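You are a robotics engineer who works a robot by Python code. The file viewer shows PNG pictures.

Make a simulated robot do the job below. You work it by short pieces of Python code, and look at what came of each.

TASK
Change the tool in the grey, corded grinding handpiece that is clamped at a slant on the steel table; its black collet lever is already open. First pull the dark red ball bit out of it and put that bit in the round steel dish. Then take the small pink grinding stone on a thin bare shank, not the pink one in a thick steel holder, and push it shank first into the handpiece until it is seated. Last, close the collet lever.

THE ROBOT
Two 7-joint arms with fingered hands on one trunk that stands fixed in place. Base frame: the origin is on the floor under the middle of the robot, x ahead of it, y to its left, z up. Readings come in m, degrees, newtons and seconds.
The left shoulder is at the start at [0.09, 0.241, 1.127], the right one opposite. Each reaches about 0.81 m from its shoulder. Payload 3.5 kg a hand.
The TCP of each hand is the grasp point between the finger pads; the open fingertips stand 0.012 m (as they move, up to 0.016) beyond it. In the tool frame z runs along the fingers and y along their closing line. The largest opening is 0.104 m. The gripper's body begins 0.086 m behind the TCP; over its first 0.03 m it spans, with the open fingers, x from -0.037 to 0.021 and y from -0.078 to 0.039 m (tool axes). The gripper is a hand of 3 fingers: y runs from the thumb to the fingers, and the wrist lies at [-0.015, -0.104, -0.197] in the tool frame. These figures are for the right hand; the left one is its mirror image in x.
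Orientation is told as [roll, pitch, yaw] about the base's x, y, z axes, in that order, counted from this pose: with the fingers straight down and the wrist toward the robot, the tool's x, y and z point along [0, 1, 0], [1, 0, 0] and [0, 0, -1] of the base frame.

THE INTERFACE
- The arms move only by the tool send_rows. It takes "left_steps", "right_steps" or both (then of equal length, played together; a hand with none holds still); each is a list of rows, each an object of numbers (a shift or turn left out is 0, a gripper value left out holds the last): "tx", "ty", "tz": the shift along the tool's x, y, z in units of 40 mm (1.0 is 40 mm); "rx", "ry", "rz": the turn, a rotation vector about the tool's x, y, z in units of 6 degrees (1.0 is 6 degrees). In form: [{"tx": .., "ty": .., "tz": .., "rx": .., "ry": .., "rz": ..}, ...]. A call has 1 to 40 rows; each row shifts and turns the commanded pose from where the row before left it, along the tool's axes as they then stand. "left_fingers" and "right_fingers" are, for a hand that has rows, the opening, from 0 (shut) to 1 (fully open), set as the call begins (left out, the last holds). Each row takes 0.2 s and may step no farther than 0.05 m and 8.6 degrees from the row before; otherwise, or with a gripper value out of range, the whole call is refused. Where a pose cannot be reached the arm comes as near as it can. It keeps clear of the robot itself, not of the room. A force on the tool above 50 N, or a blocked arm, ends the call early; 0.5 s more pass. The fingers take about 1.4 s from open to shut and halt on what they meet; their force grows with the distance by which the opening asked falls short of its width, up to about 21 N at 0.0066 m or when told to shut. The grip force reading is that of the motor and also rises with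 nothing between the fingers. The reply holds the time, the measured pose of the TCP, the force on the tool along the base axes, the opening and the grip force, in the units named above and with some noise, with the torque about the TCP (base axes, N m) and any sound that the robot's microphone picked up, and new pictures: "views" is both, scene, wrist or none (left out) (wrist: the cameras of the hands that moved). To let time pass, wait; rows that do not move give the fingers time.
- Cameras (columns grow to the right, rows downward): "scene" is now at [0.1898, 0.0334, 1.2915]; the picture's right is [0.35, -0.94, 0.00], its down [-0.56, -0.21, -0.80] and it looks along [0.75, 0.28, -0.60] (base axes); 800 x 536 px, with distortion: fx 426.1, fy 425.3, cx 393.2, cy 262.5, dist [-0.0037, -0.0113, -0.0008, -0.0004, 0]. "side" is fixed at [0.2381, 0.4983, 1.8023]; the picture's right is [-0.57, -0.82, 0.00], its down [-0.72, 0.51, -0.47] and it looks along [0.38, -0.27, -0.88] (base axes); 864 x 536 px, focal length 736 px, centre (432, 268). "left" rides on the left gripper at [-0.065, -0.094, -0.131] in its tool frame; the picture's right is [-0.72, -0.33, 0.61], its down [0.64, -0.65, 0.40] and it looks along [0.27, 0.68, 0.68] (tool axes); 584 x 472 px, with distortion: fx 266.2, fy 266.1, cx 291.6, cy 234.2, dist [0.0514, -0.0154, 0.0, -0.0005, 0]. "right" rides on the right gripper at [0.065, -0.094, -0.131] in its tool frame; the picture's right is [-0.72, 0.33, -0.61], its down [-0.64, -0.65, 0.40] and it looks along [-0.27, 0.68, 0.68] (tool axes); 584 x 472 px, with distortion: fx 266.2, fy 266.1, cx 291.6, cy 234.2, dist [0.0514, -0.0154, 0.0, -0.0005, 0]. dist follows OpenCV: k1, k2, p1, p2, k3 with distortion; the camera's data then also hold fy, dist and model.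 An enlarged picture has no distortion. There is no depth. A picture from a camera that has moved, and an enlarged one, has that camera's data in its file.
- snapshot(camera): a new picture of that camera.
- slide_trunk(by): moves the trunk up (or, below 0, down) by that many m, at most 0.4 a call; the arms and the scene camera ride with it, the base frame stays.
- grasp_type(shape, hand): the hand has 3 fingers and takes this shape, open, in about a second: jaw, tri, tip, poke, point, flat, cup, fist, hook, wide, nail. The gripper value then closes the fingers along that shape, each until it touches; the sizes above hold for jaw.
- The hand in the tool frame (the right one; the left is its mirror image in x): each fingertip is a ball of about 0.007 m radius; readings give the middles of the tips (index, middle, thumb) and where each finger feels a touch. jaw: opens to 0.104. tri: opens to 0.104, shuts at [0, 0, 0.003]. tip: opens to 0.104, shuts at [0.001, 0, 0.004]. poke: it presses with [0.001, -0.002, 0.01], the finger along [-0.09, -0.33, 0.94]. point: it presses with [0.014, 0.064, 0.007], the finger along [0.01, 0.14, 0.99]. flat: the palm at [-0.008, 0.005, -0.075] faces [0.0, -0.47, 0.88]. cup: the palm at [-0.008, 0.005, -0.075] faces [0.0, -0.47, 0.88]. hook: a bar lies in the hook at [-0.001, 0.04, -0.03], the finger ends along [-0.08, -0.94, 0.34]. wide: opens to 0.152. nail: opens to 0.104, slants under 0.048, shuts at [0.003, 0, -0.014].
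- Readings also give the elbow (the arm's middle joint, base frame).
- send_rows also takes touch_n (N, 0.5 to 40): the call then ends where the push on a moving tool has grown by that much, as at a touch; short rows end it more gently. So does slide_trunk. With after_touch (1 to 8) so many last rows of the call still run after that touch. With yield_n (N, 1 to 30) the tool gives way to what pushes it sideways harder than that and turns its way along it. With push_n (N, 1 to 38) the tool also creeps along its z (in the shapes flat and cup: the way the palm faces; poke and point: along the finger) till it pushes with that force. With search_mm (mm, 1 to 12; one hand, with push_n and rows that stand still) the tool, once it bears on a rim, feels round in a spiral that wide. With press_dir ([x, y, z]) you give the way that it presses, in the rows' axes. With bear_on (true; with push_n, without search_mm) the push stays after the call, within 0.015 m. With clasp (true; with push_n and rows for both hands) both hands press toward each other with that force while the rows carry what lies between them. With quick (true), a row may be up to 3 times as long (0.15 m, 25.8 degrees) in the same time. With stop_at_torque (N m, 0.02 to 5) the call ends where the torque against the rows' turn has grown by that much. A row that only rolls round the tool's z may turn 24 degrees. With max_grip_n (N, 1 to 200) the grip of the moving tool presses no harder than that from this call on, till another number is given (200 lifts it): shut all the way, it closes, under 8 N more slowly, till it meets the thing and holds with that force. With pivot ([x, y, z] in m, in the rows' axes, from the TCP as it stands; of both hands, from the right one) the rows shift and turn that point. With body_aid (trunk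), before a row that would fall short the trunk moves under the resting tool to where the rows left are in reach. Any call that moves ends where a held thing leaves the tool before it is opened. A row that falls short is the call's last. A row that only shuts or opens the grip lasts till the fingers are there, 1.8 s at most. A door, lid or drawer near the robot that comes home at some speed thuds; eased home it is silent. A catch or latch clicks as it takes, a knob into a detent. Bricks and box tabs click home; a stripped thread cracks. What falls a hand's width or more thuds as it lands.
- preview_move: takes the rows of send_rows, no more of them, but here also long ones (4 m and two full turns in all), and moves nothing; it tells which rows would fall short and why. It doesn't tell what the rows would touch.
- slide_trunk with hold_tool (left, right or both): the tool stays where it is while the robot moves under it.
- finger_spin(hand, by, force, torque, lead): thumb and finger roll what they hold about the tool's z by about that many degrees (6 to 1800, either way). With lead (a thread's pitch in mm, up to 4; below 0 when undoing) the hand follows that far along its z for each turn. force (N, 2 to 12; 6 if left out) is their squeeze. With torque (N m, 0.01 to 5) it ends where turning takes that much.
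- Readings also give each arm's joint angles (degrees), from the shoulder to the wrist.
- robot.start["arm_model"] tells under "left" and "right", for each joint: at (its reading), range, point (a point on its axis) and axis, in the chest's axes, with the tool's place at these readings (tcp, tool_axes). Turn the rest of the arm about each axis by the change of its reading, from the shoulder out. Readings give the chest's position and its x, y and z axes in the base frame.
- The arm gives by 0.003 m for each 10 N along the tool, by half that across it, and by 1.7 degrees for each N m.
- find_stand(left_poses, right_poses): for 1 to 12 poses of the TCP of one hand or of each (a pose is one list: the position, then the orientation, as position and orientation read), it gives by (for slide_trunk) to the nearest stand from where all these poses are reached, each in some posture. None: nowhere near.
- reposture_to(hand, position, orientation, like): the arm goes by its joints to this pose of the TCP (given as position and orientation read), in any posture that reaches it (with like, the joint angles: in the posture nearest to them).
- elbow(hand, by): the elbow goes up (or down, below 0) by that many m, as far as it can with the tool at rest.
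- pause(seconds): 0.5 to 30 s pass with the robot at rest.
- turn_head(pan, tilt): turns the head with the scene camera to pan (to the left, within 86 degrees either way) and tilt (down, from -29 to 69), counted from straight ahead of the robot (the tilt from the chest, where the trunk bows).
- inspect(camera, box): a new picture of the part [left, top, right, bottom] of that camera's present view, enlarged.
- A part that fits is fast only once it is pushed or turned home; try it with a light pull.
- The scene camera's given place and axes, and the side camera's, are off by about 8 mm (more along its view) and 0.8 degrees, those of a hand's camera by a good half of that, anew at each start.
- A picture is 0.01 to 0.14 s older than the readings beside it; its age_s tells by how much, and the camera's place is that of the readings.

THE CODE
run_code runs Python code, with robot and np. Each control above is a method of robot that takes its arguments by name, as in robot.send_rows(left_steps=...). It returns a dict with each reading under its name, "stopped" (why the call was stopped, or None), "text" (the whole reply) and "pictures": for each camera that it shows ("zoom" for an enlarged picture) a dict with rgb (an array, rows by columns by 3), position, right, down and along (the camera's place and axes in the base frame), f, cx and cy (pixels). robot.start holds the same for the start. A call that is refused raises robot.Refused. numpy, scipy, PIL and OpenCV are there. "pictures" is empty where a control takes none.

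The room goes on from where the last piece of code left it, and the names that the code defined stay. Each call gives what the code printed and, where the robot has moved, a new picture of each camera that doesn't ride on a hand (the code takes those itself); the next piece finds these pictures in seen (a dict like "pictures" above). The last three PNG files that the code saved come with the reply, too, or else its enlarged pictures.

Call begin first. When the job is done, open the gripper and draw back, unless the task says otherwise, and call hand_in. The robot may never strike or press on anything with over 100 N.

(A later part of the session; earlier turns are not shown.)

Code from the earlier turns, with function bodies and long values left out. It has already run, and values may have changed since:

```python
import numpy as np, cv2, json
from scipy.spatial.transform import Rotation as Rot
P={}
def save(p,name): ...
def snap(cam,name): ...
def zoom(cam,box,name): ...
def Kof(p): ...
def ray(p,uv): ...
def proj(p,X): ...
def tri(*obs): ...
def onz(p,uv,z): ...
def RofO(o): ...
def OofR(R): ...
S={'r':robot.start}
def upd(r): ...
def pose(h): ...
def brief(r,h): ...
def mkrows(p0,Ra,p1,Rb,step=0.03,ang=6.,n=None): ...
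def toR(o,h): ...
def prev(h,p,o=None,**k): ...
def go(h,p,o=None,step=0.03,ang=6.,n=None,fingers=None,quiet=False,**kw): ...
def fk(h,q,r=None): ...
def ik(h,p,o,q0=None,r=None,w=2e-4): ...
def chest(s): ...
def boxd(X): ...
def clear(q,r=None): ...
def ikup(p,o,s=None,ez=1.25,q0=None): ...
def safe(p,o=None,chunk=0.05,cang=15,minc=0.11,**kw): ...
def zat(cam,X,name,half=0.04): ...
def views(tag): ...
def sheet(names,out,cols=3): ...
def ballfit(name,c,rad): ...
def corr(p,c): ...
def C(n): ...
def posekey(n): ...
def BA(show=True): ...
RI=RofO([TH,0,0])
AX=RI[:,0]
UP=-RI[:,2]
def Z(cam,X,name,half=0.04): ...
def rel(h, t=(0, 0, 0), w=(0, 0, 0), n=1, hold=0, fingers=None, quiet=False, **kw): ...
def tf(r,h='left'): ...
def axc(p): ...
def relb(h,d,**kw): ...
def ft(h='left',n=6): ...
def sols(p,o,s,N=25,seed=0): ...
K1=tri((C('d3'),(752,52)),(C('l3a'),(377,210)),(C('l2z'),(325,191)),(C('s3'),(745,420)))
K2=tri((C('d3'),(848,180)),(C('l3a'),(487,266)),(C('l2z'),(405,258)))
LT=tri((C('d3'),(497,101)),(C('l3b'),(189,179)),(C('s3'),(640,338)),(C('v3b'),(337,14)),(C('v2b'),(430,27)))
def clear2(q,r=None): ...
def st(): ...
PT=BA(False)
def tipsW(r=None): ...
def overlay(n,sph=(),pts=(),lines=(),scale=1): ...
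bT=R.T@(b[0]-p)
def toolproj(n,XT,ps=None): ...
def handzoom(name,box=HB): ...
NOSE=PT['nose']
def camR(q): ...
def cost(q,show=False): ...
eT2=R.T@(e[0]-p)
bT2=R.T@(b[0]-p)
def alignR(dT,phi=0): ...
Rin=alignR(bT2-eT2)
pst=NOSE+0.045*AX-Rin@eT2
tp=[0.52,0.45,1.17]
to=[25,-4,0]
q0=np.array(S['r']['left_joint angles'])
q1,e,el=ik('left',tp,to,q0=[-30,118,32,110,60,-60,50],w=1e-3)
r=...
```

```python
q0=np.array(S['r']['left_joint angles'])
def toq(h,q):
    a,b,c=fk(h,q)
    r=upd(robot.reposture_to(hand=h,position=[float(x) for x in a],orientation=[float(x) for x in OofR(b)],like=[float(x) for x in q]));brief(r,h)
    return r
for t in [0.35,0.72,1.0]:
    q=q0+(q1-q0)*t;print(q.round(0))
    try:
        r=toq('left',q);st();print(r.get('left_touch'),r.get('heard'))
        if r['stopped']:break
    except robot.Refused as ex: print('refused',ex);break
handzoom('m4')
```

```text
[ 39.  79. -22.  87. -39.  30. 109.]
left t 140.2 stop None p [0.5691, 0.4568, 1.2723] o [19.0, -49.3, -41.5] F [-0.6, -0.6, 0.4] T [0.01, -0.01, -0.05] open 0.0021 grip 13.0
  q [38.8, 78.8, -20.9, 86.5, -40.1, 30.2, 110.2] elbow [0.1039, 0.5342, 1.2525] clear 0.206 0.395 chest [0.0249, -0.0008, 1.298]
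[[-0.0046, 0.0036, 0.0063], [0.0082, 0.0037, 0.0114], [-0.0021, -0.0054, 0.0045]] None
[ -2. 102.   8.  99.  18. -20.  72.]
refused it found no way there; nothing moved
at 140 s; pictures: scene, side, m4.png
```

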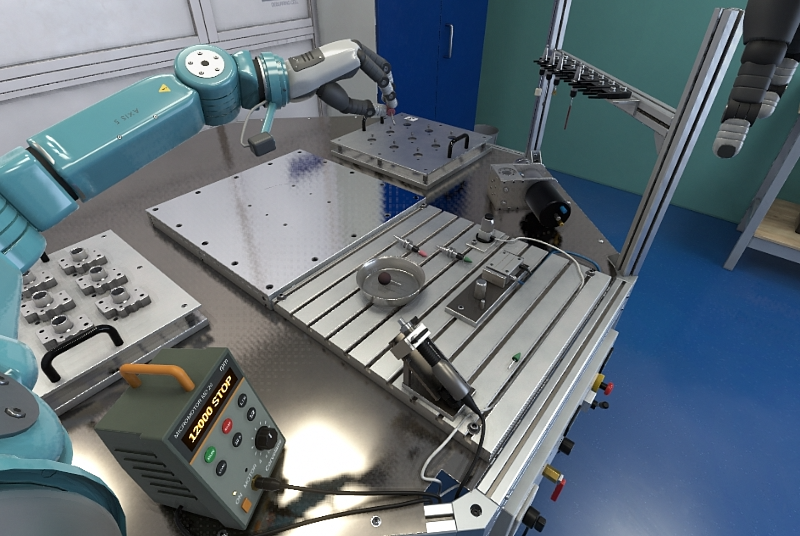

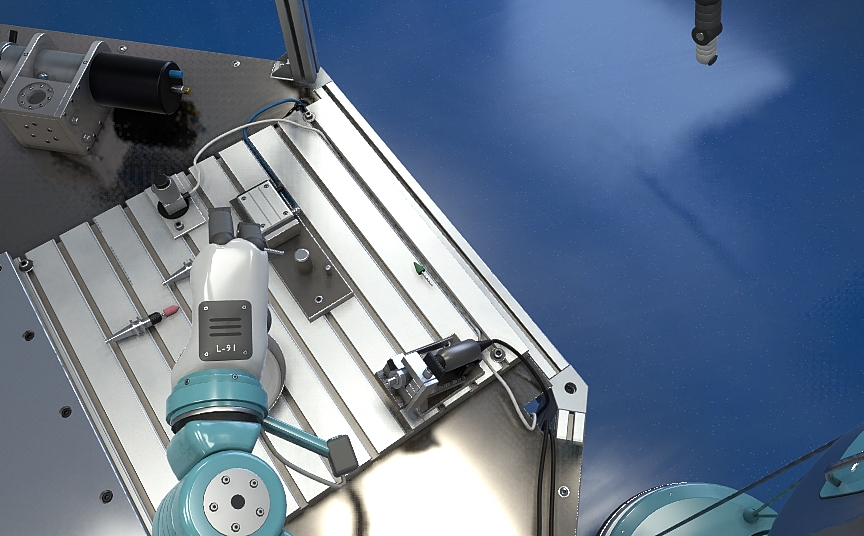

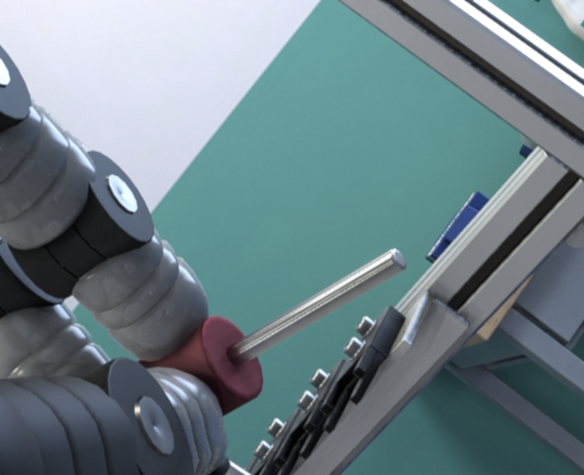

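```python
p,R=pose('left');X=p+R@bT
Z('scene',X,'m4s',0.04);Z('side',X,'m4d',0.05)
for n in ['m4s','m4d']:save(P[n],n)
print(S['r']['left_fingertips'],S['r']['left_touch'])
print(robot.preview_move(left_steps=mkrows(p,R,np.array([0.60,0.42,1.15]),RofO([10,0,-45]),step=0.01,ang=3))['text'])
```

```text
[[-0.0061, 0.0074, 0.0038], [0.0106, 0.0057, 0.0043], [-0.0004, -0.0091, 0.0017]] [[-0.0046, 0.0036, 0.0063], [0.0082, 0.0037, 0.0114], [-0.0021, -0.0054, 0.0045]]
every row is in reach
left fingertips at the last pose, as now bent (base frame): [[0.603, 0.409, 1.145], [0.613, 0.423, 1.148], [0.594, 0.425, 1.148]]
at 140 s; pictures: scene, side, m4d_f.png, m4s.png, m4d.png
```

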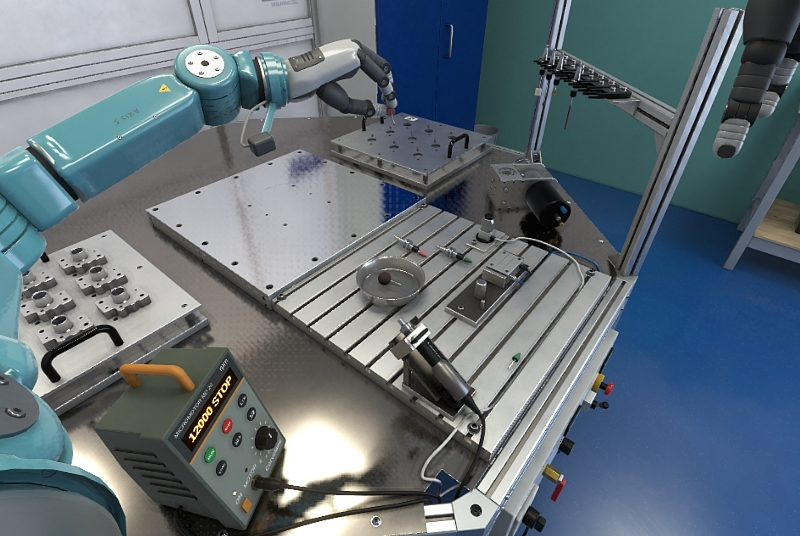

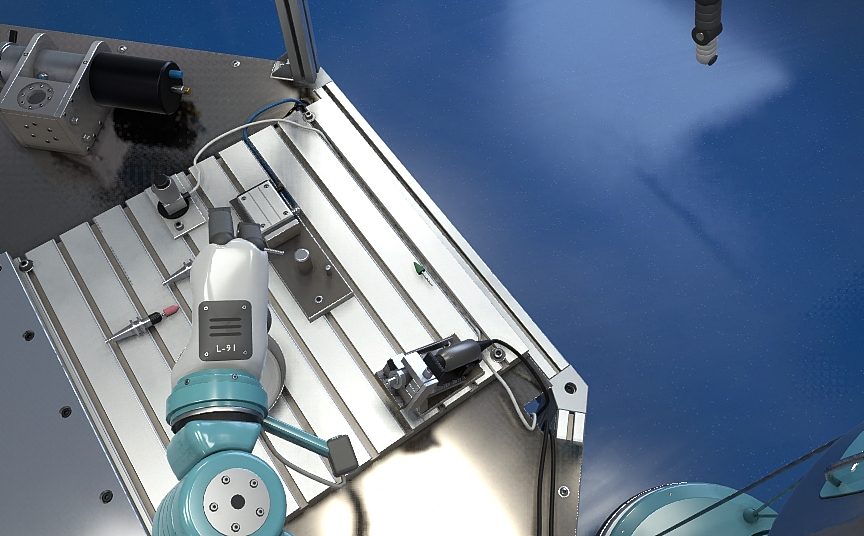

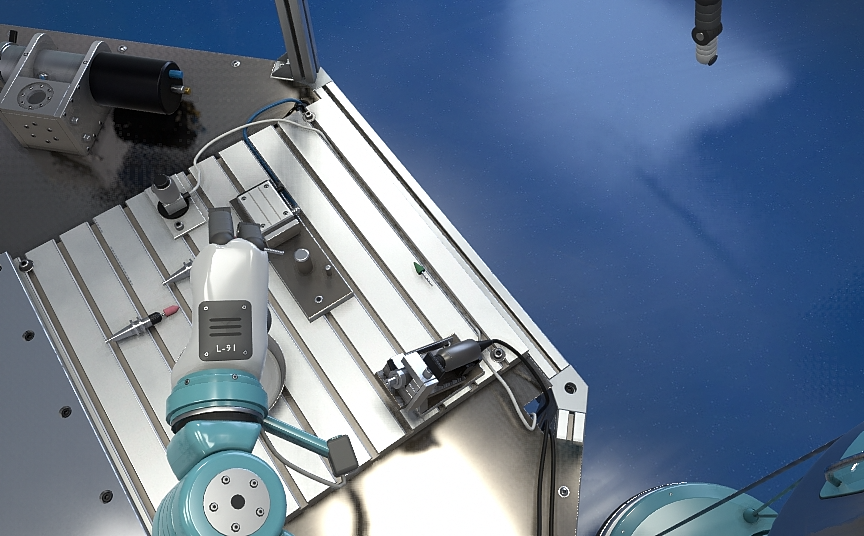

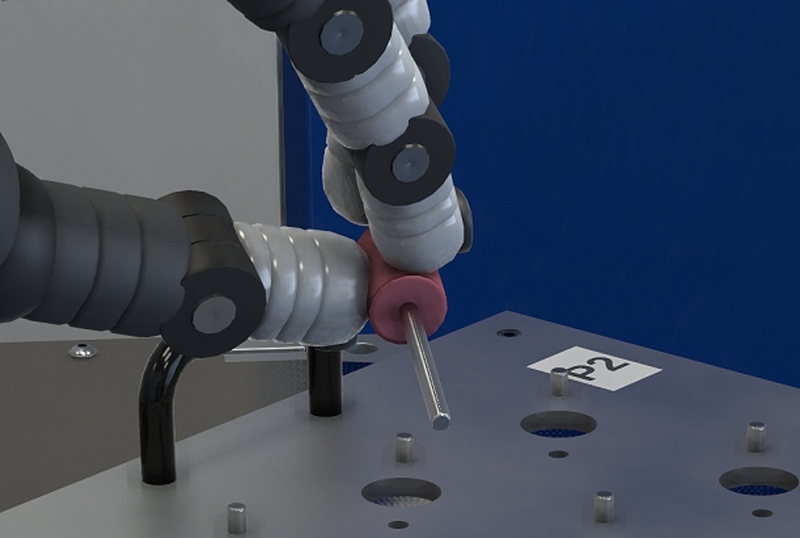

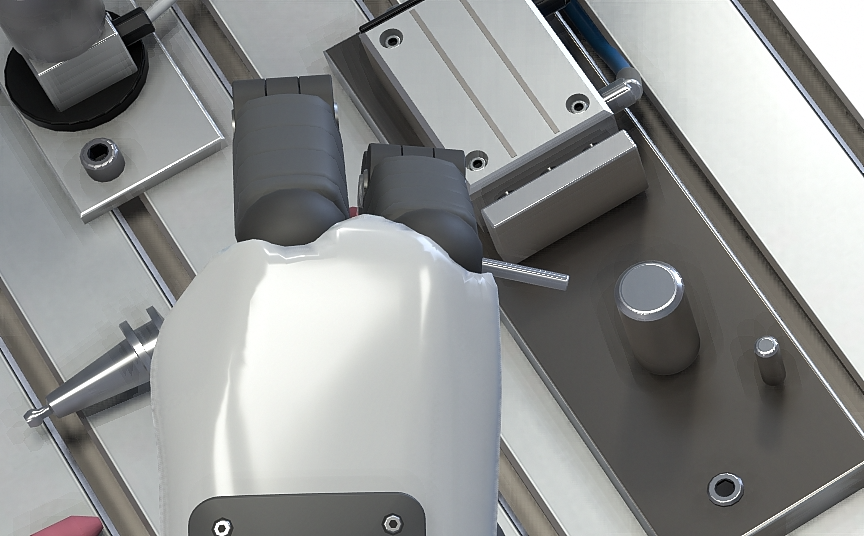

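```python
for p_,o_ in [([0.52,0.489,0.845],[0,0,-40]),([0.52,0.489,0.845],[0,0,-60]),([0.54,0.439,0.845],[0,0,-78])]:
    for q_ in [[-40,125,30,90,-80,50,150],[120,60,-120,80,-40,50,120]]:
        print(p_,o_,ikup(p_,o_,0.06,ez=1.22,q0=q_))
r=rel('left',hold=3,max_grip_n=7);print(r['left_fingertips'],r.get('left_touch'))
handzoom('m5')
```

```text
[0.52, 0.489, 0.845] [0, 0, -40] (array([-63., 125.,  14.,  65.,  13.,  38.,  80.]), 0.0, array([0.251, 0.483, 1.22 ]), 0.149)
[0.52, 0.489, 0.845] [0, 0, -40] (array([ 110.,   63., -145.,   65.,  -14.,   38.,   95.]), 0.0, array([0.226, 0.501, 1.196]), 0.128)
[0.52, 0.489, 0.845] [0, 0, -60] (array([-64., 135.,   0.,  59.,  29.,  53.,  58.]), 0.0156, array([0.283, 0.454, 1.227]), 0.166)
[0.52, 0.489, 0.845] [0, 0, -60] (array([ 102.,   54., -145.,   46.,   -4.,   60.,   74.]), 0.0, array([0.262, 0.475, 1.177]), 0.124)
[0.54, 0.439, 0.845] [0, 0, -78] (array([-64., 143.,   0.,  60.,  27.,  57.,  50.]), 0.0282, array([0.308, 0.424, 1.235]), 0.177)
[0.54, 0.439, 0.845] [0, 0, -78] (array([  96.,   43., -145.,   34.,   -1.,   73.,   65.]), 0.0001, array([0.304, 0.433, 1.158]), 0.117)
left t 141.6 stop stopped in row 4 (left hand): the held thing left the tool; the commanded pose is now the measured one p [0.5689, 0.4563, 1.2723] o [19.1, -49.3, -41.6] F [1.0, -0.6, 0.0] T [0.02, 0.02, 0.01] open 0.001 grip 7.1
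[[-0.0059, 0.0043, 0.0028], [0.0111, 0.0027, 0.0022], [-0.0003, -0.0055, 0.0016]] None
at 142 s; pictures: scene, side, m5.png
```

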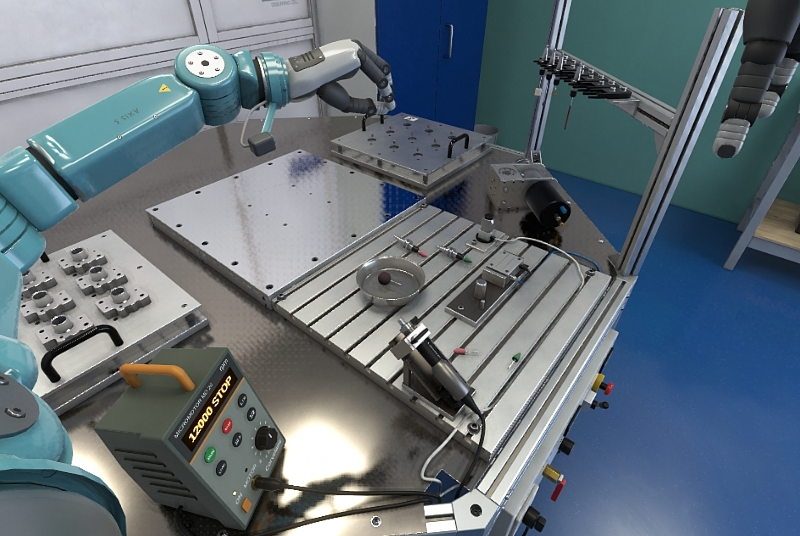

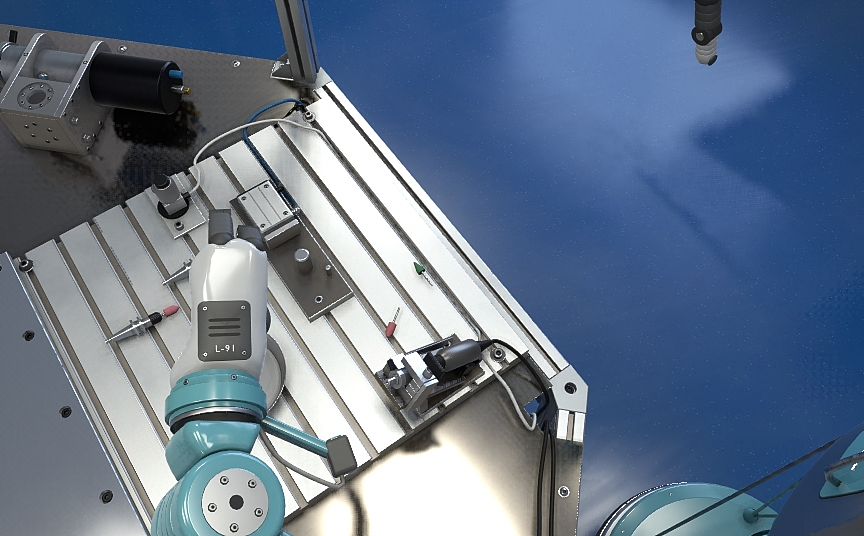

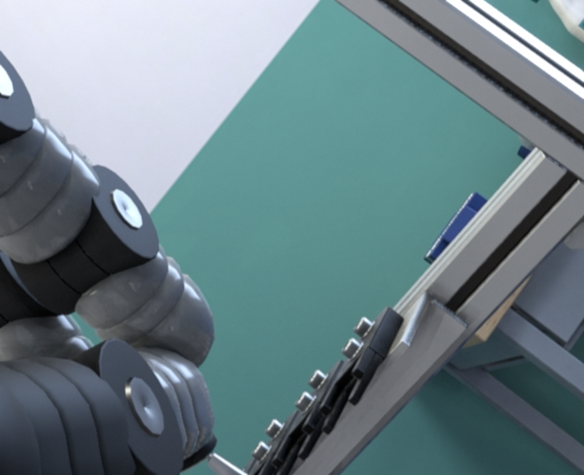

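```python
print(r['text'][-200:])
r=upd(robot.pause(seconds=2));print(r.get('heard'))
X=onz(C('side0'),(393,323),0.836);print(X)
Z('side',X,'f1d',0.06);Z('scene',X,'f1s',0.06)
save(P['f1d'],'f1d');save(P['f1s'],'f1s')
```

```text
, 0.0, -0.0655], [0.0, 1.0, 0.0], [0.0655, 0.0, 0.9979]]
head pan, tilt: [39.9, 38.0]
heard: thud
stopped in row 4 (left hand): the held thing left the tool; the commanded pose is now the measured one
None
[0.6116 0.2997 0.836 ]
at 144 s; pictures: scene, side, f1s_f.png, f1d.png, f1s.png
```

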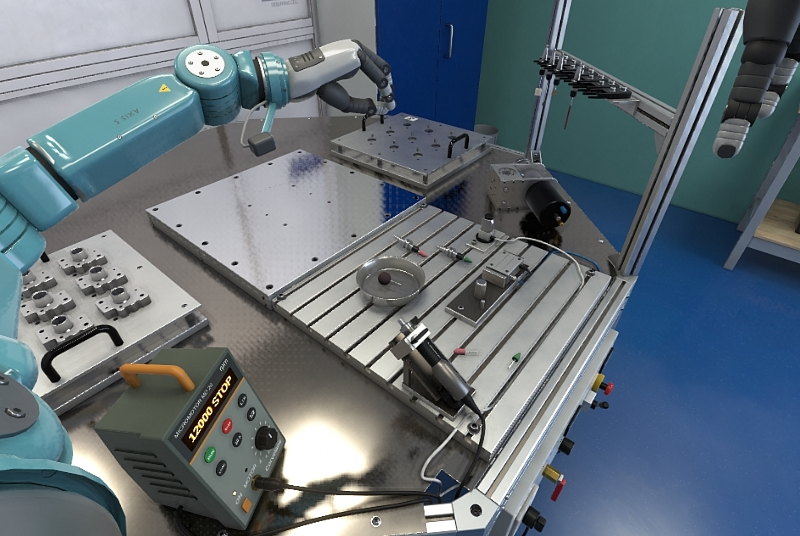

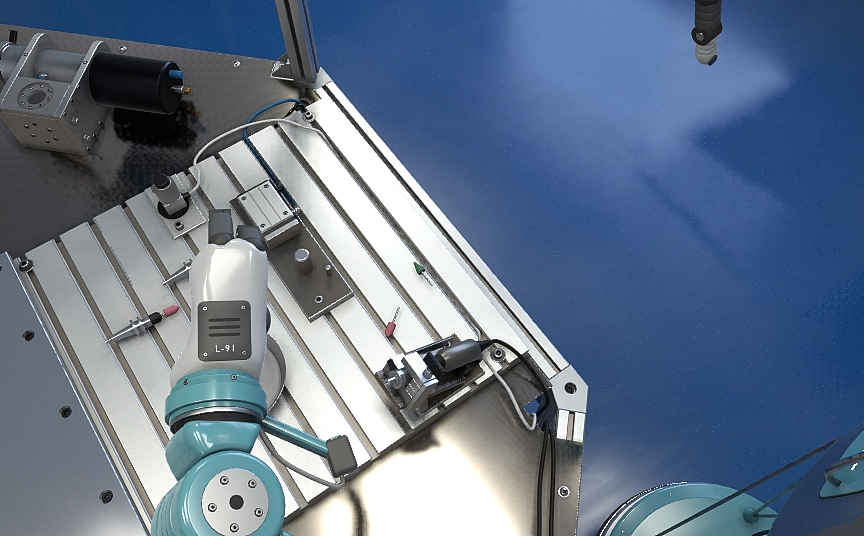

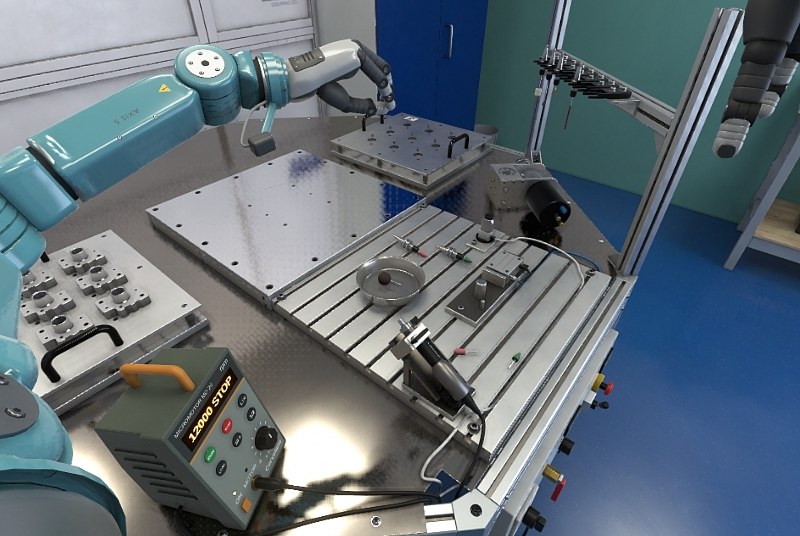

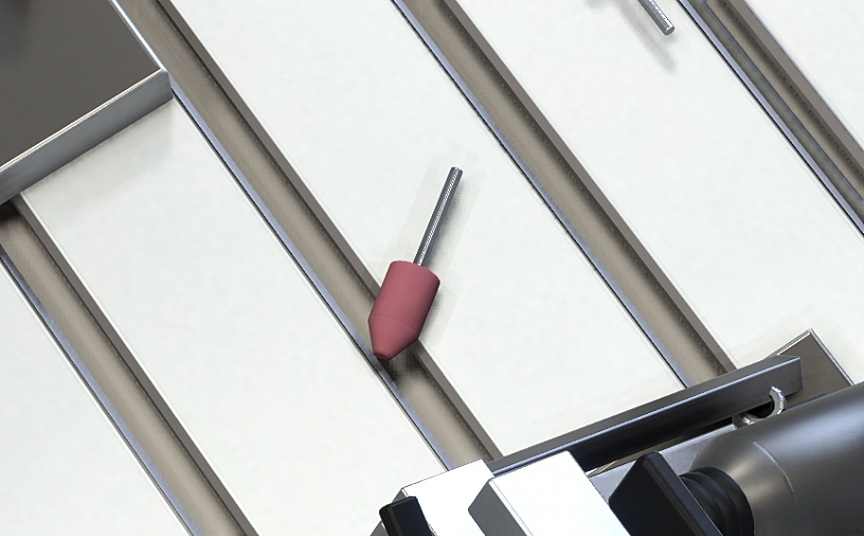

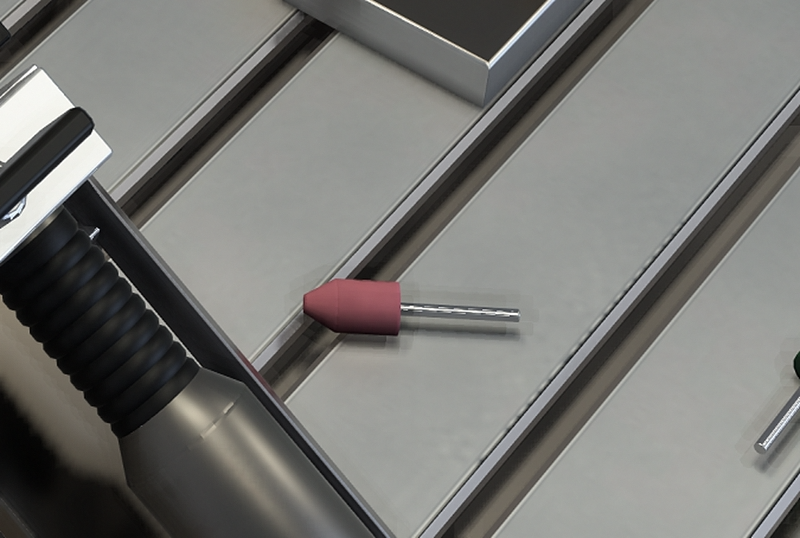

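```python
se=tri((C('f1d'),(457,170)),(C('f1s'),(519,316)));sb=tri((C('f1d'),(417,266)),(C('f1s'),(401,308)));stp=tri((C('f1d'),(384,358)),(C('f1s'),(305,303)))
print(se,sb,stp);d=stp[0]-se[0];print('yaw',np.degrees(np.arctan2(-d[0],d[1])))
print('bar rear',tri((C('f1d'),(800,358)),(C('l3a'),(305,54)),(C('l2z'),(419,133))))
print('bar front',tri((C('l3a'),(198,215)),(C('l3b'),(120,66))),onz(C('l3a'),(198,215),0.91),onz(C('l3a'),(198,215),0.89))
print('base corner',tri((C('f1d'),(812,330)),(C('l3a'),(304,39)),(C('l2z'),(424,120))))
print('slant plate corner',tri((C('d3'),(412,180)),(C('l3b'),(85,243)),(C('v1b'),(259,167))))
print('vblock corner',tri((C('d3'),(583,59)),(C('l3b'),(217,28))))
r=upd(robot.grasp_type(shape='nail',hand='left'));print(r['left_fingertips'],r['left_opening'])
for f in [0.46,0.22,0.11]:
    r=rel('left',hold=3,fingers=f,quiet=True);print(f,r['left_fingertips'],r['left_opening'])
    p,R=pose('left');Z('scene',p-0.02*R[:,2],'nl%d'%(f*100),0.05)
for f in [46,22,11]: save(P['nl%d'%f],'nl%d'%f)
```

```text
(array([0.628 , 0.2788, 0.8326]), [0.0003, 0.0003]) (array([0.6126, 0.2998, 0.8335]), [0.0009, 0.0009]) (array([0.599 , 0.3176, 0.8332]), [0.0, 0.0])
yaw 36.68313088737069
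bar rear (array([0.5408, 0.2469, 0.8498]), [0.0009, 0.0012, 0.0003])
bar front (array([0.5384, 0.337 , 1.2059]), [0.0, 0.0]) [0.5418 0.3438 0.91  ] [0.542  0.3442 0.89  ]
base corner (array([0.545 , 0.2403, 0.8482]), [0.0008, 0.0008, 0.0001])
slant plate corner (array([0.5326, 0.3725, 0.9273]), [0.0003, 0.0003, 0.0007])
vblock corner (array([0.5331, 0.3321, 0.9314]), [0.0006, 0.0006])
[[-0.0021, 0.0565, 0.0033], [0.0084, -0.0043, -0.046], [-0.0017, -0.0539, 0.0026]] 0.0934
0.46 [[-0.0007, 0.0307, -0.0142], [0.009, -0.0041, -0.047], [-0.001, -0.0306, -0.0143]] 0.0474
0.22 [[-0.0013, 0.0191, -0.0138], [0.009, -0.0041, -0.047], [-0.0026, -0.0185, -0.0149]] 0.0225
0.11 [[-0.0035, 0.0135, -0.0136], [0.009, -0.0041, -0.047], [-0.0033, -0.0134, -0.0148]] 0.0126
at 152 s; pictures: scene, side, nl46.png, nl22.png, nl11.png
```

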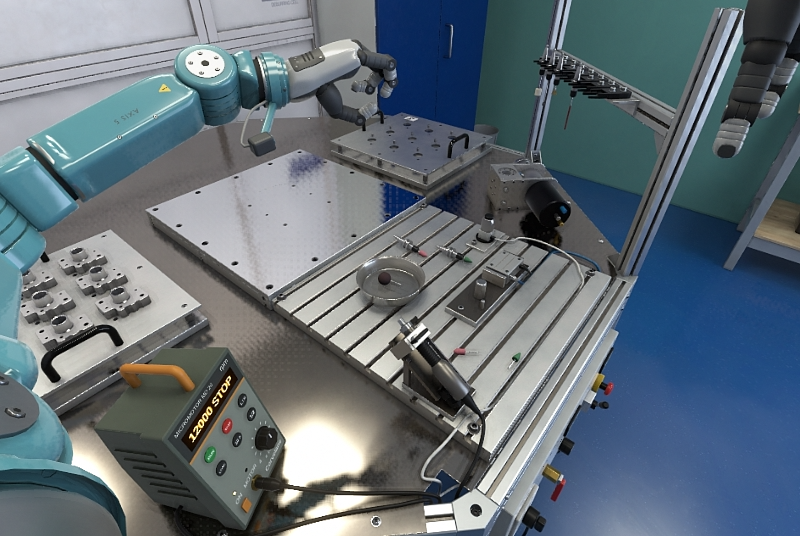

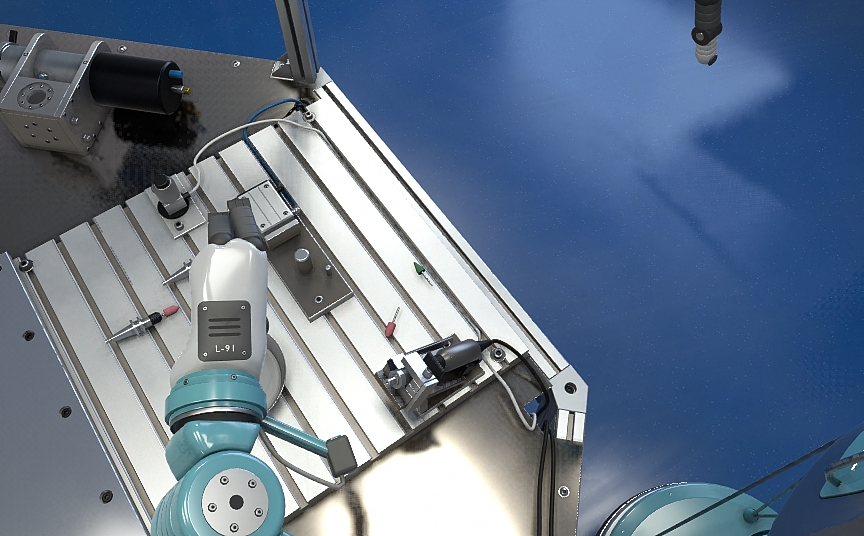

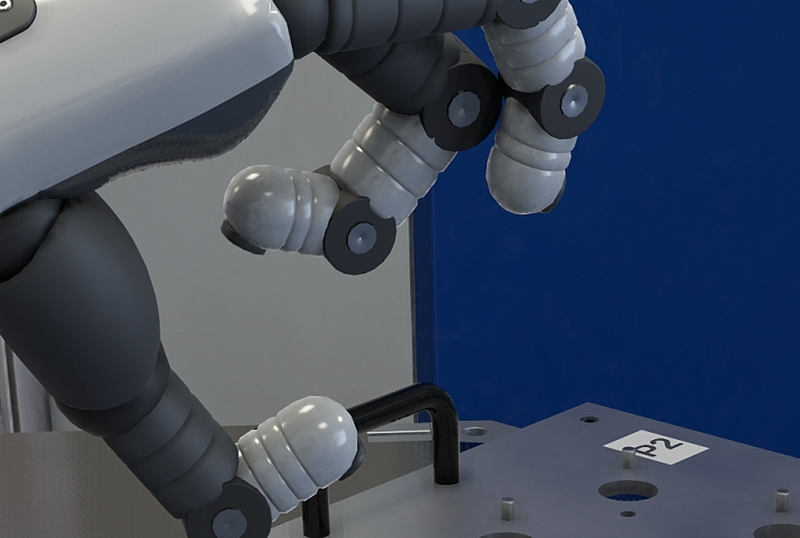

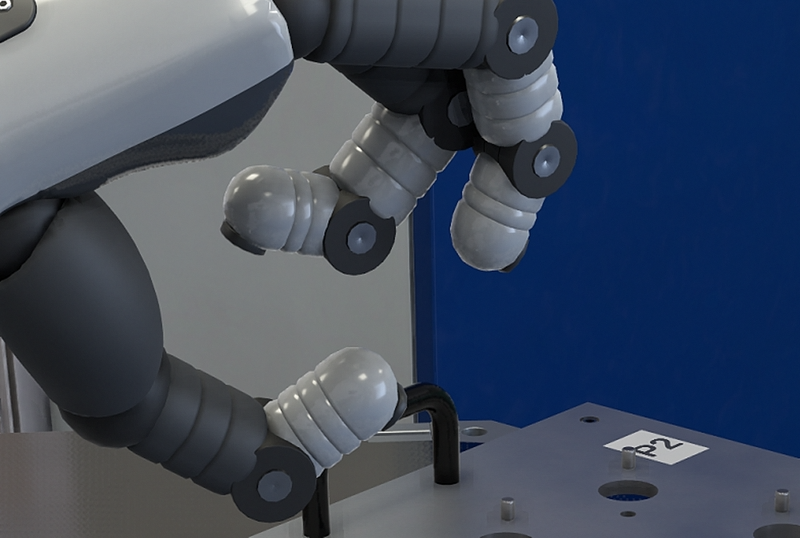

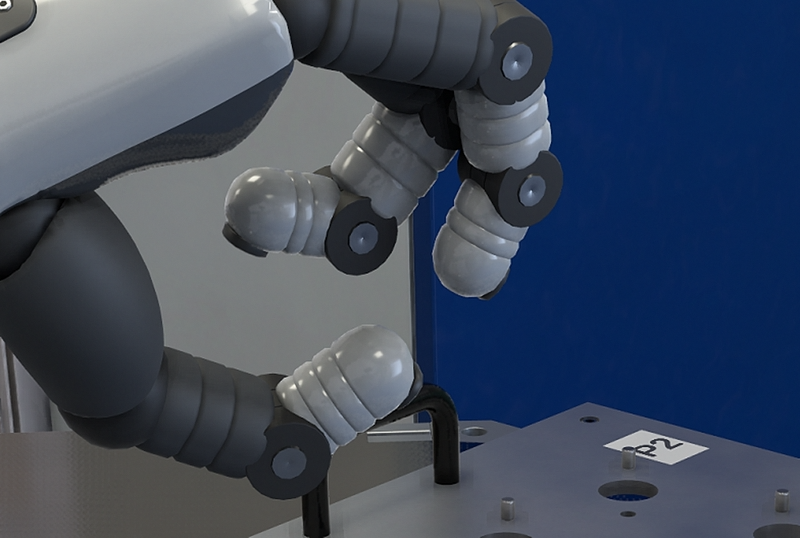

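```python
OBST=np.array([K1[0]+[0.002,0.008,0.003],K2[0]+[0,0.008,0.003],K1[0]+[0.002,-0.004,0],K2[0],PT['c1'],PT['c1']-0.02*AX,NOSE+[0,0,0.005],LT[0]]+[NOSE-t*AX+0.02*UP for t in np.linspace(0.06,0.18,5)]+[np.array([0.541,0.247,0.850])+t*AX for t in np.linspace(0,0.115,6)]+[[0.5326,0.3725,0.9273],[0.533,0.332,0.9314]])
def handclear(p,R):
    # spheres standing for thumb, palm, flange, camera
    fl=np.array([0.015,-0.072,-0.153]);th=np.linspace(0,2*np.pi,16)[:,None]
    ring=fl+0.04*(np.cos(th)*np.array([1,0,0])+np.sin(th)*np.array([0,-0.8,0.6]))
    sp=[(x,0.008) for x in ring]+[(np.array(x),rad) for x,rad in [([0,-0.04,-0.03],0.012),([0,-0.045,-0.06],0.015),([0,-0.04,-0.085],0.022),([0.01,-0.05,-0.115],0.03),([0.005,0.0,-0.09],0.028),([0,0.035,-0.06],0.02),([0.015,-0.104,-0.197],0.06),([-0.068,-0.1,-0.138],0.025)]]
    d=[np.linalg.norm(OBST-(p+R@c),axis=1).min()-rad for c,rad in sp];i=int(np.argmin(d));return round(float(d[i]),3),i
GP=np.array([0.6084,0.3054,0.8375])
for yaw in [37,45,52,58,65]:
    for roll in [0,6]:
        R=RofO([roll,0,yaw]);p=GP-R@np.array([-0.003,0,-0.014]);print(yaw,roll,p,handclear(p,R))
R=RofO([0,0,56]);p=GP-R@np.array([-0.003,0,-0.014])
for s in [0.0,0.04,0.08]:
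    print('s',s)
    for o in sols(p,R,s,N=16)[:8]:print('  ',o,clear2(o[2],chest(s)))
```

```text
37 0 [0.6066 0.3078 0.8235] (0.008, 0)
37 6 [0.6057 0.309  0.8239] (0.02, 17)
45 0 [0.6063 0.3075 0.8235] (0.014, 0)
45 6 [0.6053 0.3085 0.8239] (0.025, 17)
52 0 [0.606  0.3072 0.8235] (0.024, 0)
52 6 [0.6049 0.3081 0.8239] (0.03, 17)
58 0 [0.6059 0.307  0.8235] (0.03, 17)
58 6 [0.6046 0.3078 0.8239] (0.034, 16)
65 0 [0.6057 0.3067 0.8235] (0.035, 17)
65 6 [0.6044 0.3073 0.8239] (0.038, 16)
s 0.0
   (0.157, 4, array([ 49., -19.,  20.,  88., -51., -86.,  31.]), array([0.287, 0.152, 0.915])) 0.076
   (0.09, 29, array([  96.,   40., -102.,   88., -129.,   86.,  -69.]), array([0.338, 0.412, 1.097])) 0.069
   (0.078, 25, array([  90.,   40.,  -94.,   88., -134.,   90.,  -72.]), array([0.333, 0.414, 1.078])) 0.061
   (0.07, 13, array([  71.,   38.,  -65.,   88., -151.,  100.,  -85.]), array([0.316, 0.404, 1.01 ])) 0.036
   (0.07, 22, array([ 85.,  40., -86.,  88.,  42., -93., 105.]), array([0.329, 0.414, 1.06 ])) 0.055
s 0.04
   (0.172, 4, array([  47.,  -19.,   24.,   80.,  128.,   78., -145.]), array([0.274, 0.152, 0.955])) 0.075
   (0.113, 35, array([  90.,   36., -105.,   80.,   49.,  -80.,  112.]), array([0.334, 0.395, 1.121])) 0.071
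   (0.081, 22, array([  77.,   37.,  -84.,   80., -142.,   88.,  -76.]), array([0.319, 0.398, 1.075])) 0.058
   (0.076, 25, array([ 74.,  36., -77.,  80.,  34., -90., 101.]), array([0.314, 0.396, 1.062])) 0.061
   (0.075, 13, array([  69.,   35.,  -70.,   80., -151.,   92.,  -82.]), array([0.309, 0.393, 1.046])) 0.052
   (0.075, 15, array([  70.,   36.,  -72.,   80., -149.,   92.,  -81.]), array([0.311, 0.394, 1.05 ])) 0.051
s 0.08
   (0.183, 5, array([ 45., -18.,  25.,  71., -53., -72.,  41.]), array([0.265, 0.161, 0.995])) 0.08
   (0.114, 25, array([  78.,   33.,  -94.,   71., -139.,   79.,  -73.]), array([0.319, 0.378, 1.117])) 0.075
   (0.105, 34, array([ 74.,  33., -88.,  71.,  38., -81., 105.]), array([0.314, 0.379, 1.105])) 0.072
   (0.101, 20, array([  72.,   32.,  -85.,   71., -144.,   82.,  -77.]), array([0.311, 0.378, 1.099])) 0.072
   (0.094, 31, array([ 68.,  32., -78.,  71.,  31., -84., 100.]), array([0.306, 0.376, 1.085])) 0.065
   (0.091, 13, array([  67.,   32.,  -74.,   71., -151.,   85.,  -81.]), array([0.303, 0.375, 1.078])) 0.069
at 152 s; pictures: none, as the robot has not moved
```

```python
R=RofO([3,0,56]);p=GP-R@np.array([-0.003,0,-0.014])
for s in [0.06,0.10,0.14]:
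    for ez in [1.16,1.20,1.25]:
        o=ikup(p,R,s,ez=ez,q0=[100,30,-125,75,60,-70,120]);print(s,ez,o,clear2(o[0],chest(s)))
pi=NOSE+0.05*AX
for s in [0.06,0.10,0.14]:
    print(s,ikup(pi,RI,s,ez=1.27,q0=[110,60,-120,115,45,-70,60]))
```

```text
0.06 1.16 (array([  95.,   29., -120.,   73.,   59.,  -73.,  113.]), 0.0, array([0.346, 0.366, 1.16 ]), 0.157) 0.083
0.06 1.2 (array([ 105.,   22., -140.,   73.,   73.,  -62.,  119.]), 0.0, array([0.359, 0.336, 1.2  ]), 0.179) 0.084
0.06 1.25 (array([ 107.,   20., -145.,   73.,   76.,  -59.,  120.]), 0.0, array([0.361, 0.326, 1.208]), 0.184) 0.082
0.1 1.16 (array([  84.,   26., -113.,   62.,   54.,  -70.,  110.]), 0.0, array([0.334, 0.348, 1.16 ]), 0.167) 0.083
0.1 1.2 (array([  94.,   19., -138.,   62.,   72.,  -59.,  116.]), 0.0, array([0.35, 0.32, 1.2 ]), 0.202) 0.081
0.1 1.25 (array([  97.,   16., -145.,   62.,   77.,  -56.,  117.]), 0.0, array([0.354, 0.308, 1.209]), 0.208) 0.085
0.14 1.16 (array([  73.,   20., -106.,   47.,   50.,  -66.,  104.]), 0.0, array([0.318, 0.317, 1.16 ]), 0.181) 0.082
0.14 1.2 (array([  84.,   13., -141.,   47.,   78.,  -54.,  111.]), 0.0, array([0.337, 0.289, 1.2  ]), 0.223) 0.078
0.14 1.25 (array([  85.,   11., -145.,   47.,   81.,  -52.,  111.]), 0.0, array([0.339, 0.284, 1.203]), 0.227) 0.082
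0.06 (array([ 137.,   61., -143.,  120.,   45.,  -70.,   58.]), 0.0, array([0.21 , 0.497, 1.27 ]), 0.177)
0.1 (array([ 118.,   63., -131.,  116.,   39.,  -71.,   58.]), 0.0, array([0.211, 0.499, 1.27 ]), 0.176)
0.14 (array([  98.,   63., -118.,  110.,   32.,  -71.,   57.]), 0.0, array([0.209, 0.496, 1.27 ]), 0.174)
at 152 s; pictures: none, as the robot has not moved
```

```python
tp=[0.60,0.36,1.12];to=[0,0,25]
q1,e,el=ik('left',tp,to,q0=[115,50,-120,95,65,-70,70],w=1e-3);print(q1,e,el)
q0=np.array(S['r']['left_joint angles'])
for t in np.linspace(0,1,7):
    q=q0+(q1-q0)*t;a,b,c=fk('left',q);print('  ',a.round(3),c[3].round(3),clear(q),clear2(q))
try:
    r=upd(robot.reposture_to(hand='left',position=tp,orientation=to,like=[float(x) for x in q1]));brief(r,'left');st()
except robot.Refused as ex: print('refused',ex)
```

```text
[ 113.6   49.7 -116.3   86.1   68.9  -62.9   68.7] 0.0 [0.251 0.453 1.358]
   [0.571 0.455 1.272] [0.106 0.534 1.256] 0.206 0.395
   [0.613 0.429 1.289] [0.134 0.525 1.246] 0.196 0.365
   [0.653 0.408 1.282] [0.165 0.513 1.247] 0.197 0.338
   [0.683 0.383 1.248] [0.196 0.5   1.26 ] 0.21 0.314
   [0.688 0.358 1.198] [0.223 0.485 1.284] 0.234 0.297
   [0.66  0.347 1.149] [0.242 0.469 1.317] 0.258 0.289
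   [0.6  0.36 1.12] [0.251 0.453 1.358] 0.277 0.293
left t 154.7 stop None p [0.5999, 0.3604, 1.12] o [-0.1, -0.2, 25.3] F [0.5, 0.1, 0.6] T [-0.01, -0.02, -0.01] open 0.0126 grip 0.0
  q [112.4, 50.3, -113.0, 86.3, 67.8, -64.9, 68.2] elbow [0.2498, 0.4567, 1.3483] clear 0.267 0.29 chest [0.0256, -0.0, 1.2906]
at 155 s; pictures: scene, side
```

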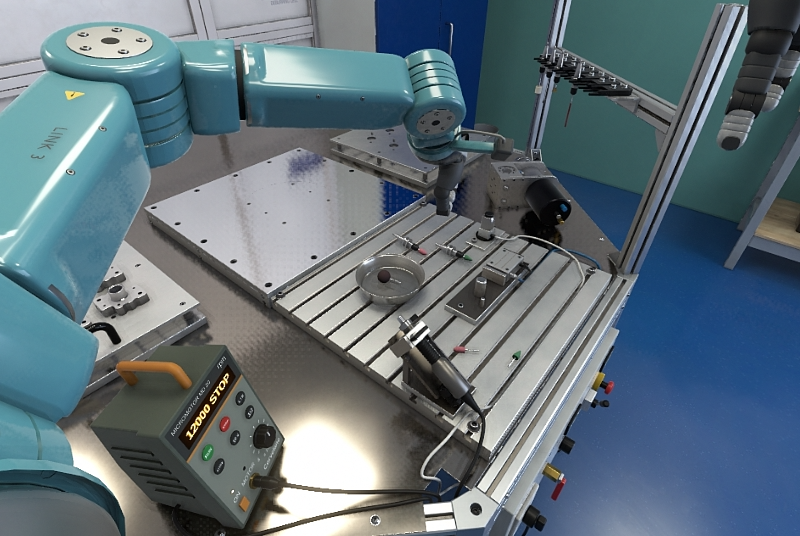

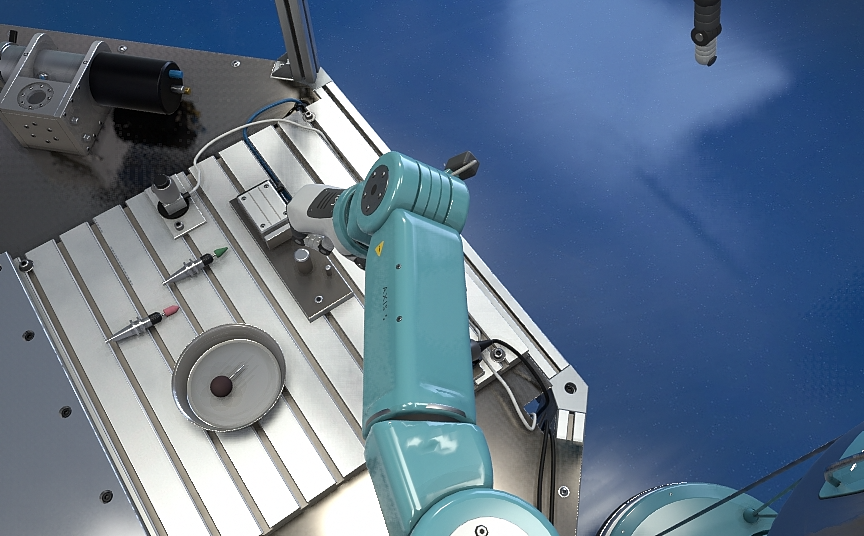

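```python
r=upd(robot.slide_trunk(by=-0.055));brief(r,'left');st()
rel('left',hold=2,fingers=0.25,quiet=True)
safe([0.612,0.305,0.99],[2,0,56])
safe([0.608,0.306,0.91],[2,0,56])
r=upd(robot.elbow(hand='left',by=0.02));st()
print(handclear(*pose('left')),r['left_fingertips'],r['left_opening'])
Z('left',GP+[0.006,-0.008,0],'k7',0.035)
```

```text
left t 156.0 stop None p [0.5988, 0.3595, 1.066] o [-0.1, 0.1, 25.1] F [-0.1, 0.5, 0.4] T [-0.01, -0.02, 0.0] open 0.0126 grip 0.0
  q [79.9, 51.0, -61.0, 89.7, 48.2, -86.2, 56.3] elbow [0.2603, 0.4584, 1.1942] clear 0.142 0.24 chest [0.0356, 0.0008, 1.2378]
left t 160.2 stop None p [0.6128, 0.3054, 0.9917] o [1.8, 0.2, 55.9] F [0.1, -0.1, 0.4] T [-0.01, -0.02, 0.05] open 0.0259 grip 0.1
  q [76.5, 31.9, -65.8, 76.0, 33.2, -101.4, 87.7] elbow [0.3153, 0.378, 1.1562] clear 0.141 0.187 chest [0.0372, -0.0001, 1.238]
left t 162.3 stop None p [0.6057, 0.3062, 0.9089] o [2.3, -0.1, 56.4] F [0.0, 0.5, -0.8] T [0.02, 0.03, 0.0] open 0.0259 grip 0.0
  q [68.4, 30.5, -67.3, 72.5, 28.4, -94.0, 91.5] elbow [0.306, 0.3711, 1.118] clear 0.114 0.118 chest [0.0371, 0.0, 1.238]
  q [74.9, 32.0, -79.2, 72.4, 36.7, -90.6, 96.8] elbow [0.3132, 0.3766, 1.1441] clear 0.13 0.118 chest [0.0371, -0.0001, 1.238]
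(0.064, 16) [[-0.0025, 0.0193, -0.0143], [0.009, -0.0041, -0.047], [-0.0023, -0.0213, -0.0154]] 0.0259
at 163 s; pictures: scene, side, k7_f.png, k7.png
```

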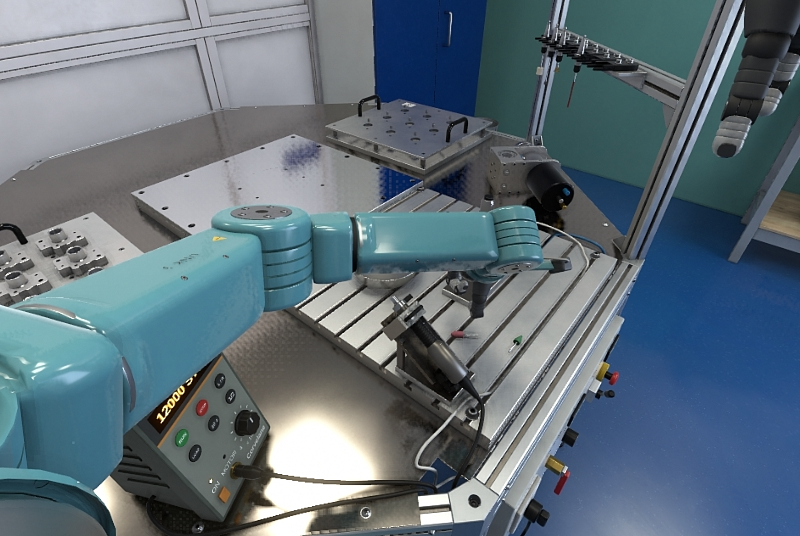

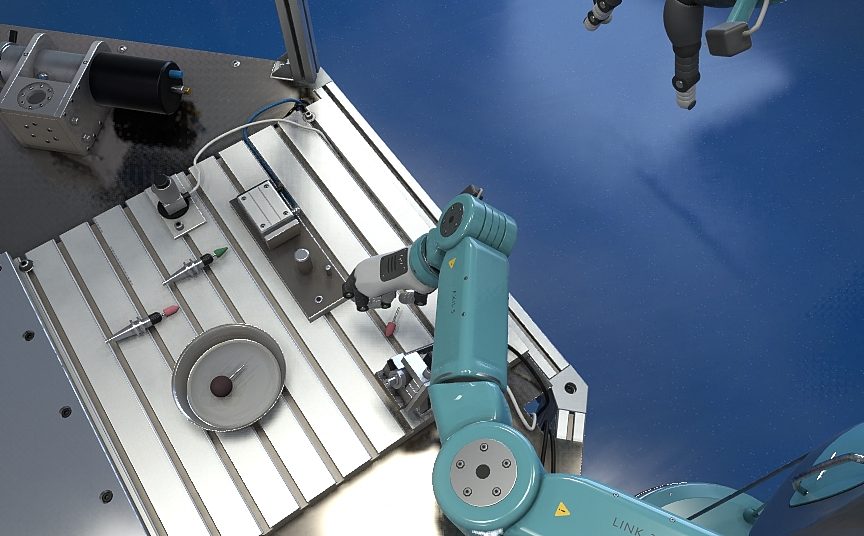

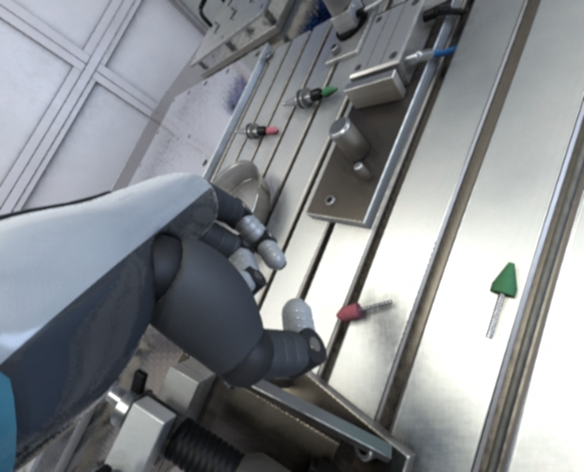

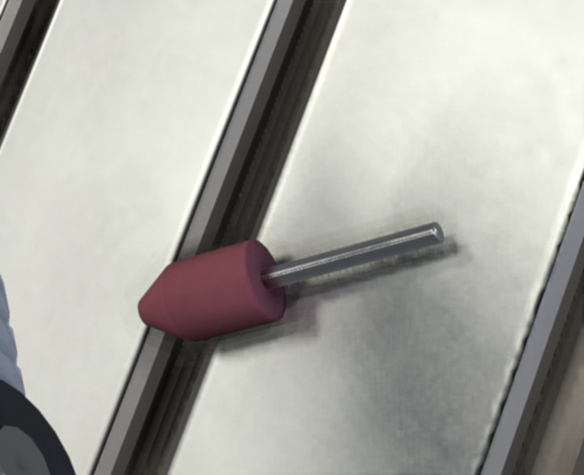

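```python
Z('side',GP,'k7d',0.04);Z('scene',GP,'k7s',0.04)
print(onz(C('k7'),(438,232),0.8355),onz(C('k7'),(268,281),0.8355))
print(onz(C('f1d'),(457,170),0.8355),onz(C('f1d'),(417,266),0.8355))
print(tri((C('k7'),(438,232)),(C('f1d'),(457,170))),tri((C('k7'),(268,281)),(C('f1d'),(417,266))))
r=upd(robot.elbow(hand='left',by=0.05));st()
for z in [0.885,0.86,0.842]:
    r=go('left',[0.6065,0.3065,z],[1,0,56],step=0.006,touch_n=4);st();print(handclear(*pose('left')))
    if r['stopped']:break
    if r['left_joint angles'][2]>-118: r=upd(robot.elbow(hand='left',by=0.015));st()
X=GP+[0.004,-0.006,0.006]
Z('left',X,'k8',0.03);Z('scene',X,'k8s',0.04);Z('side',X,'k8d',0.04)
for n in ['k8','k8s','k8d']:save(P[n],n)
```

```text
[0.6251 0.2806 0.8355] [0.6092 0.302  0.8355]
[0.6271 0.2792 0.8355] [0.6125 0.2997 0.8355]
(array([0.6254, 0.2796, 0.8384]), [0.0005, 0.0005]) (array([0.61  , 0.3002, 0.8397]), [0.0009, 0.0009])
  q [86.8, 32.2, -100.0, 72.5, 50.3, -83.2, 104.7] elbow [0.3226, 0.3774, 1.1896] clear 0.167 0.118 chest [0.037, 0.0003, 1.2371]
left t 165.4 stop None p [0.6074, 0.3074, 0.886] o [1.2, -0.2, 55.8] F [-0.1, -0.8, 0.3] T [0.0, -0.02, 0.01] open 0.0259 grip 0.0
  q [85.1, 31.5, -102.0, 70.6, 49.3, -79.2, 106.3] elbow [0.3249, 0.3749, 1.179] clear 0.161 0.1 chest [0.0373, 0.0003, 1.2373]
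(0.05, 16)
  q [88.3, 30.9, -107.9, 70.7, 52.9, -76.8, 108.3] elbow [0.3273, 0.3727, 1.1861] clear 0.173 0.1 chest [0.037, 0.0002, 1.2373]
left t 167.5 stop None p [0.6064, 0.3051, 0.8581] o [0.8, 0.0, 55.9] F [0.0, 0.2, 0.0] T [0.02, -0.03, 0.02] open 0.0259 grip 0.1
  q [85.6, 29.3, -109.6, 67.8, 52.1, -73.3, 110.0] elbow [0.3247, 0.3637, 1.1767] clear 0.167 0.085 chest [0.0378, -0.0, 1.2376]
(0.036, 16)
  q [88.6, 28.0, -115.8, 67.5, 56.0, -70.6, 112.1] elbow [0.3323, 0.3621, 1.1897] clear 0.182 0.087 chest [0.0384, -0.0007, 1.2391]
left t 169.3 stop None p [0.6077, 0.3078, 0.8438] o [1.0, 0.5, 56.3] F [-0.4, -0.1, 0.3] T [-0.02, -0.01, 0.0] open 0.0259 grip 0.0
  q [86.4, 26.8, -115.3, 63.8, 56.1, -69.0, 111.0] elbow [0.33, 0.3547, 1.1813] clear 0.177 0.083 chest [0.0386, -0.0004, 1.2391]
(0.035, 16)
  q [90.5, 24.8, -124.1, 64.0, 61.7, -65.2, 113.7] elbow [0.3394, 0.3458, 1.1938] clear 0.192 0.082 chest [0.0382, 0.0008, 1.2376]
at 170 s; pictures: scene, side, k8.png, k8s.png, k8d.png
```

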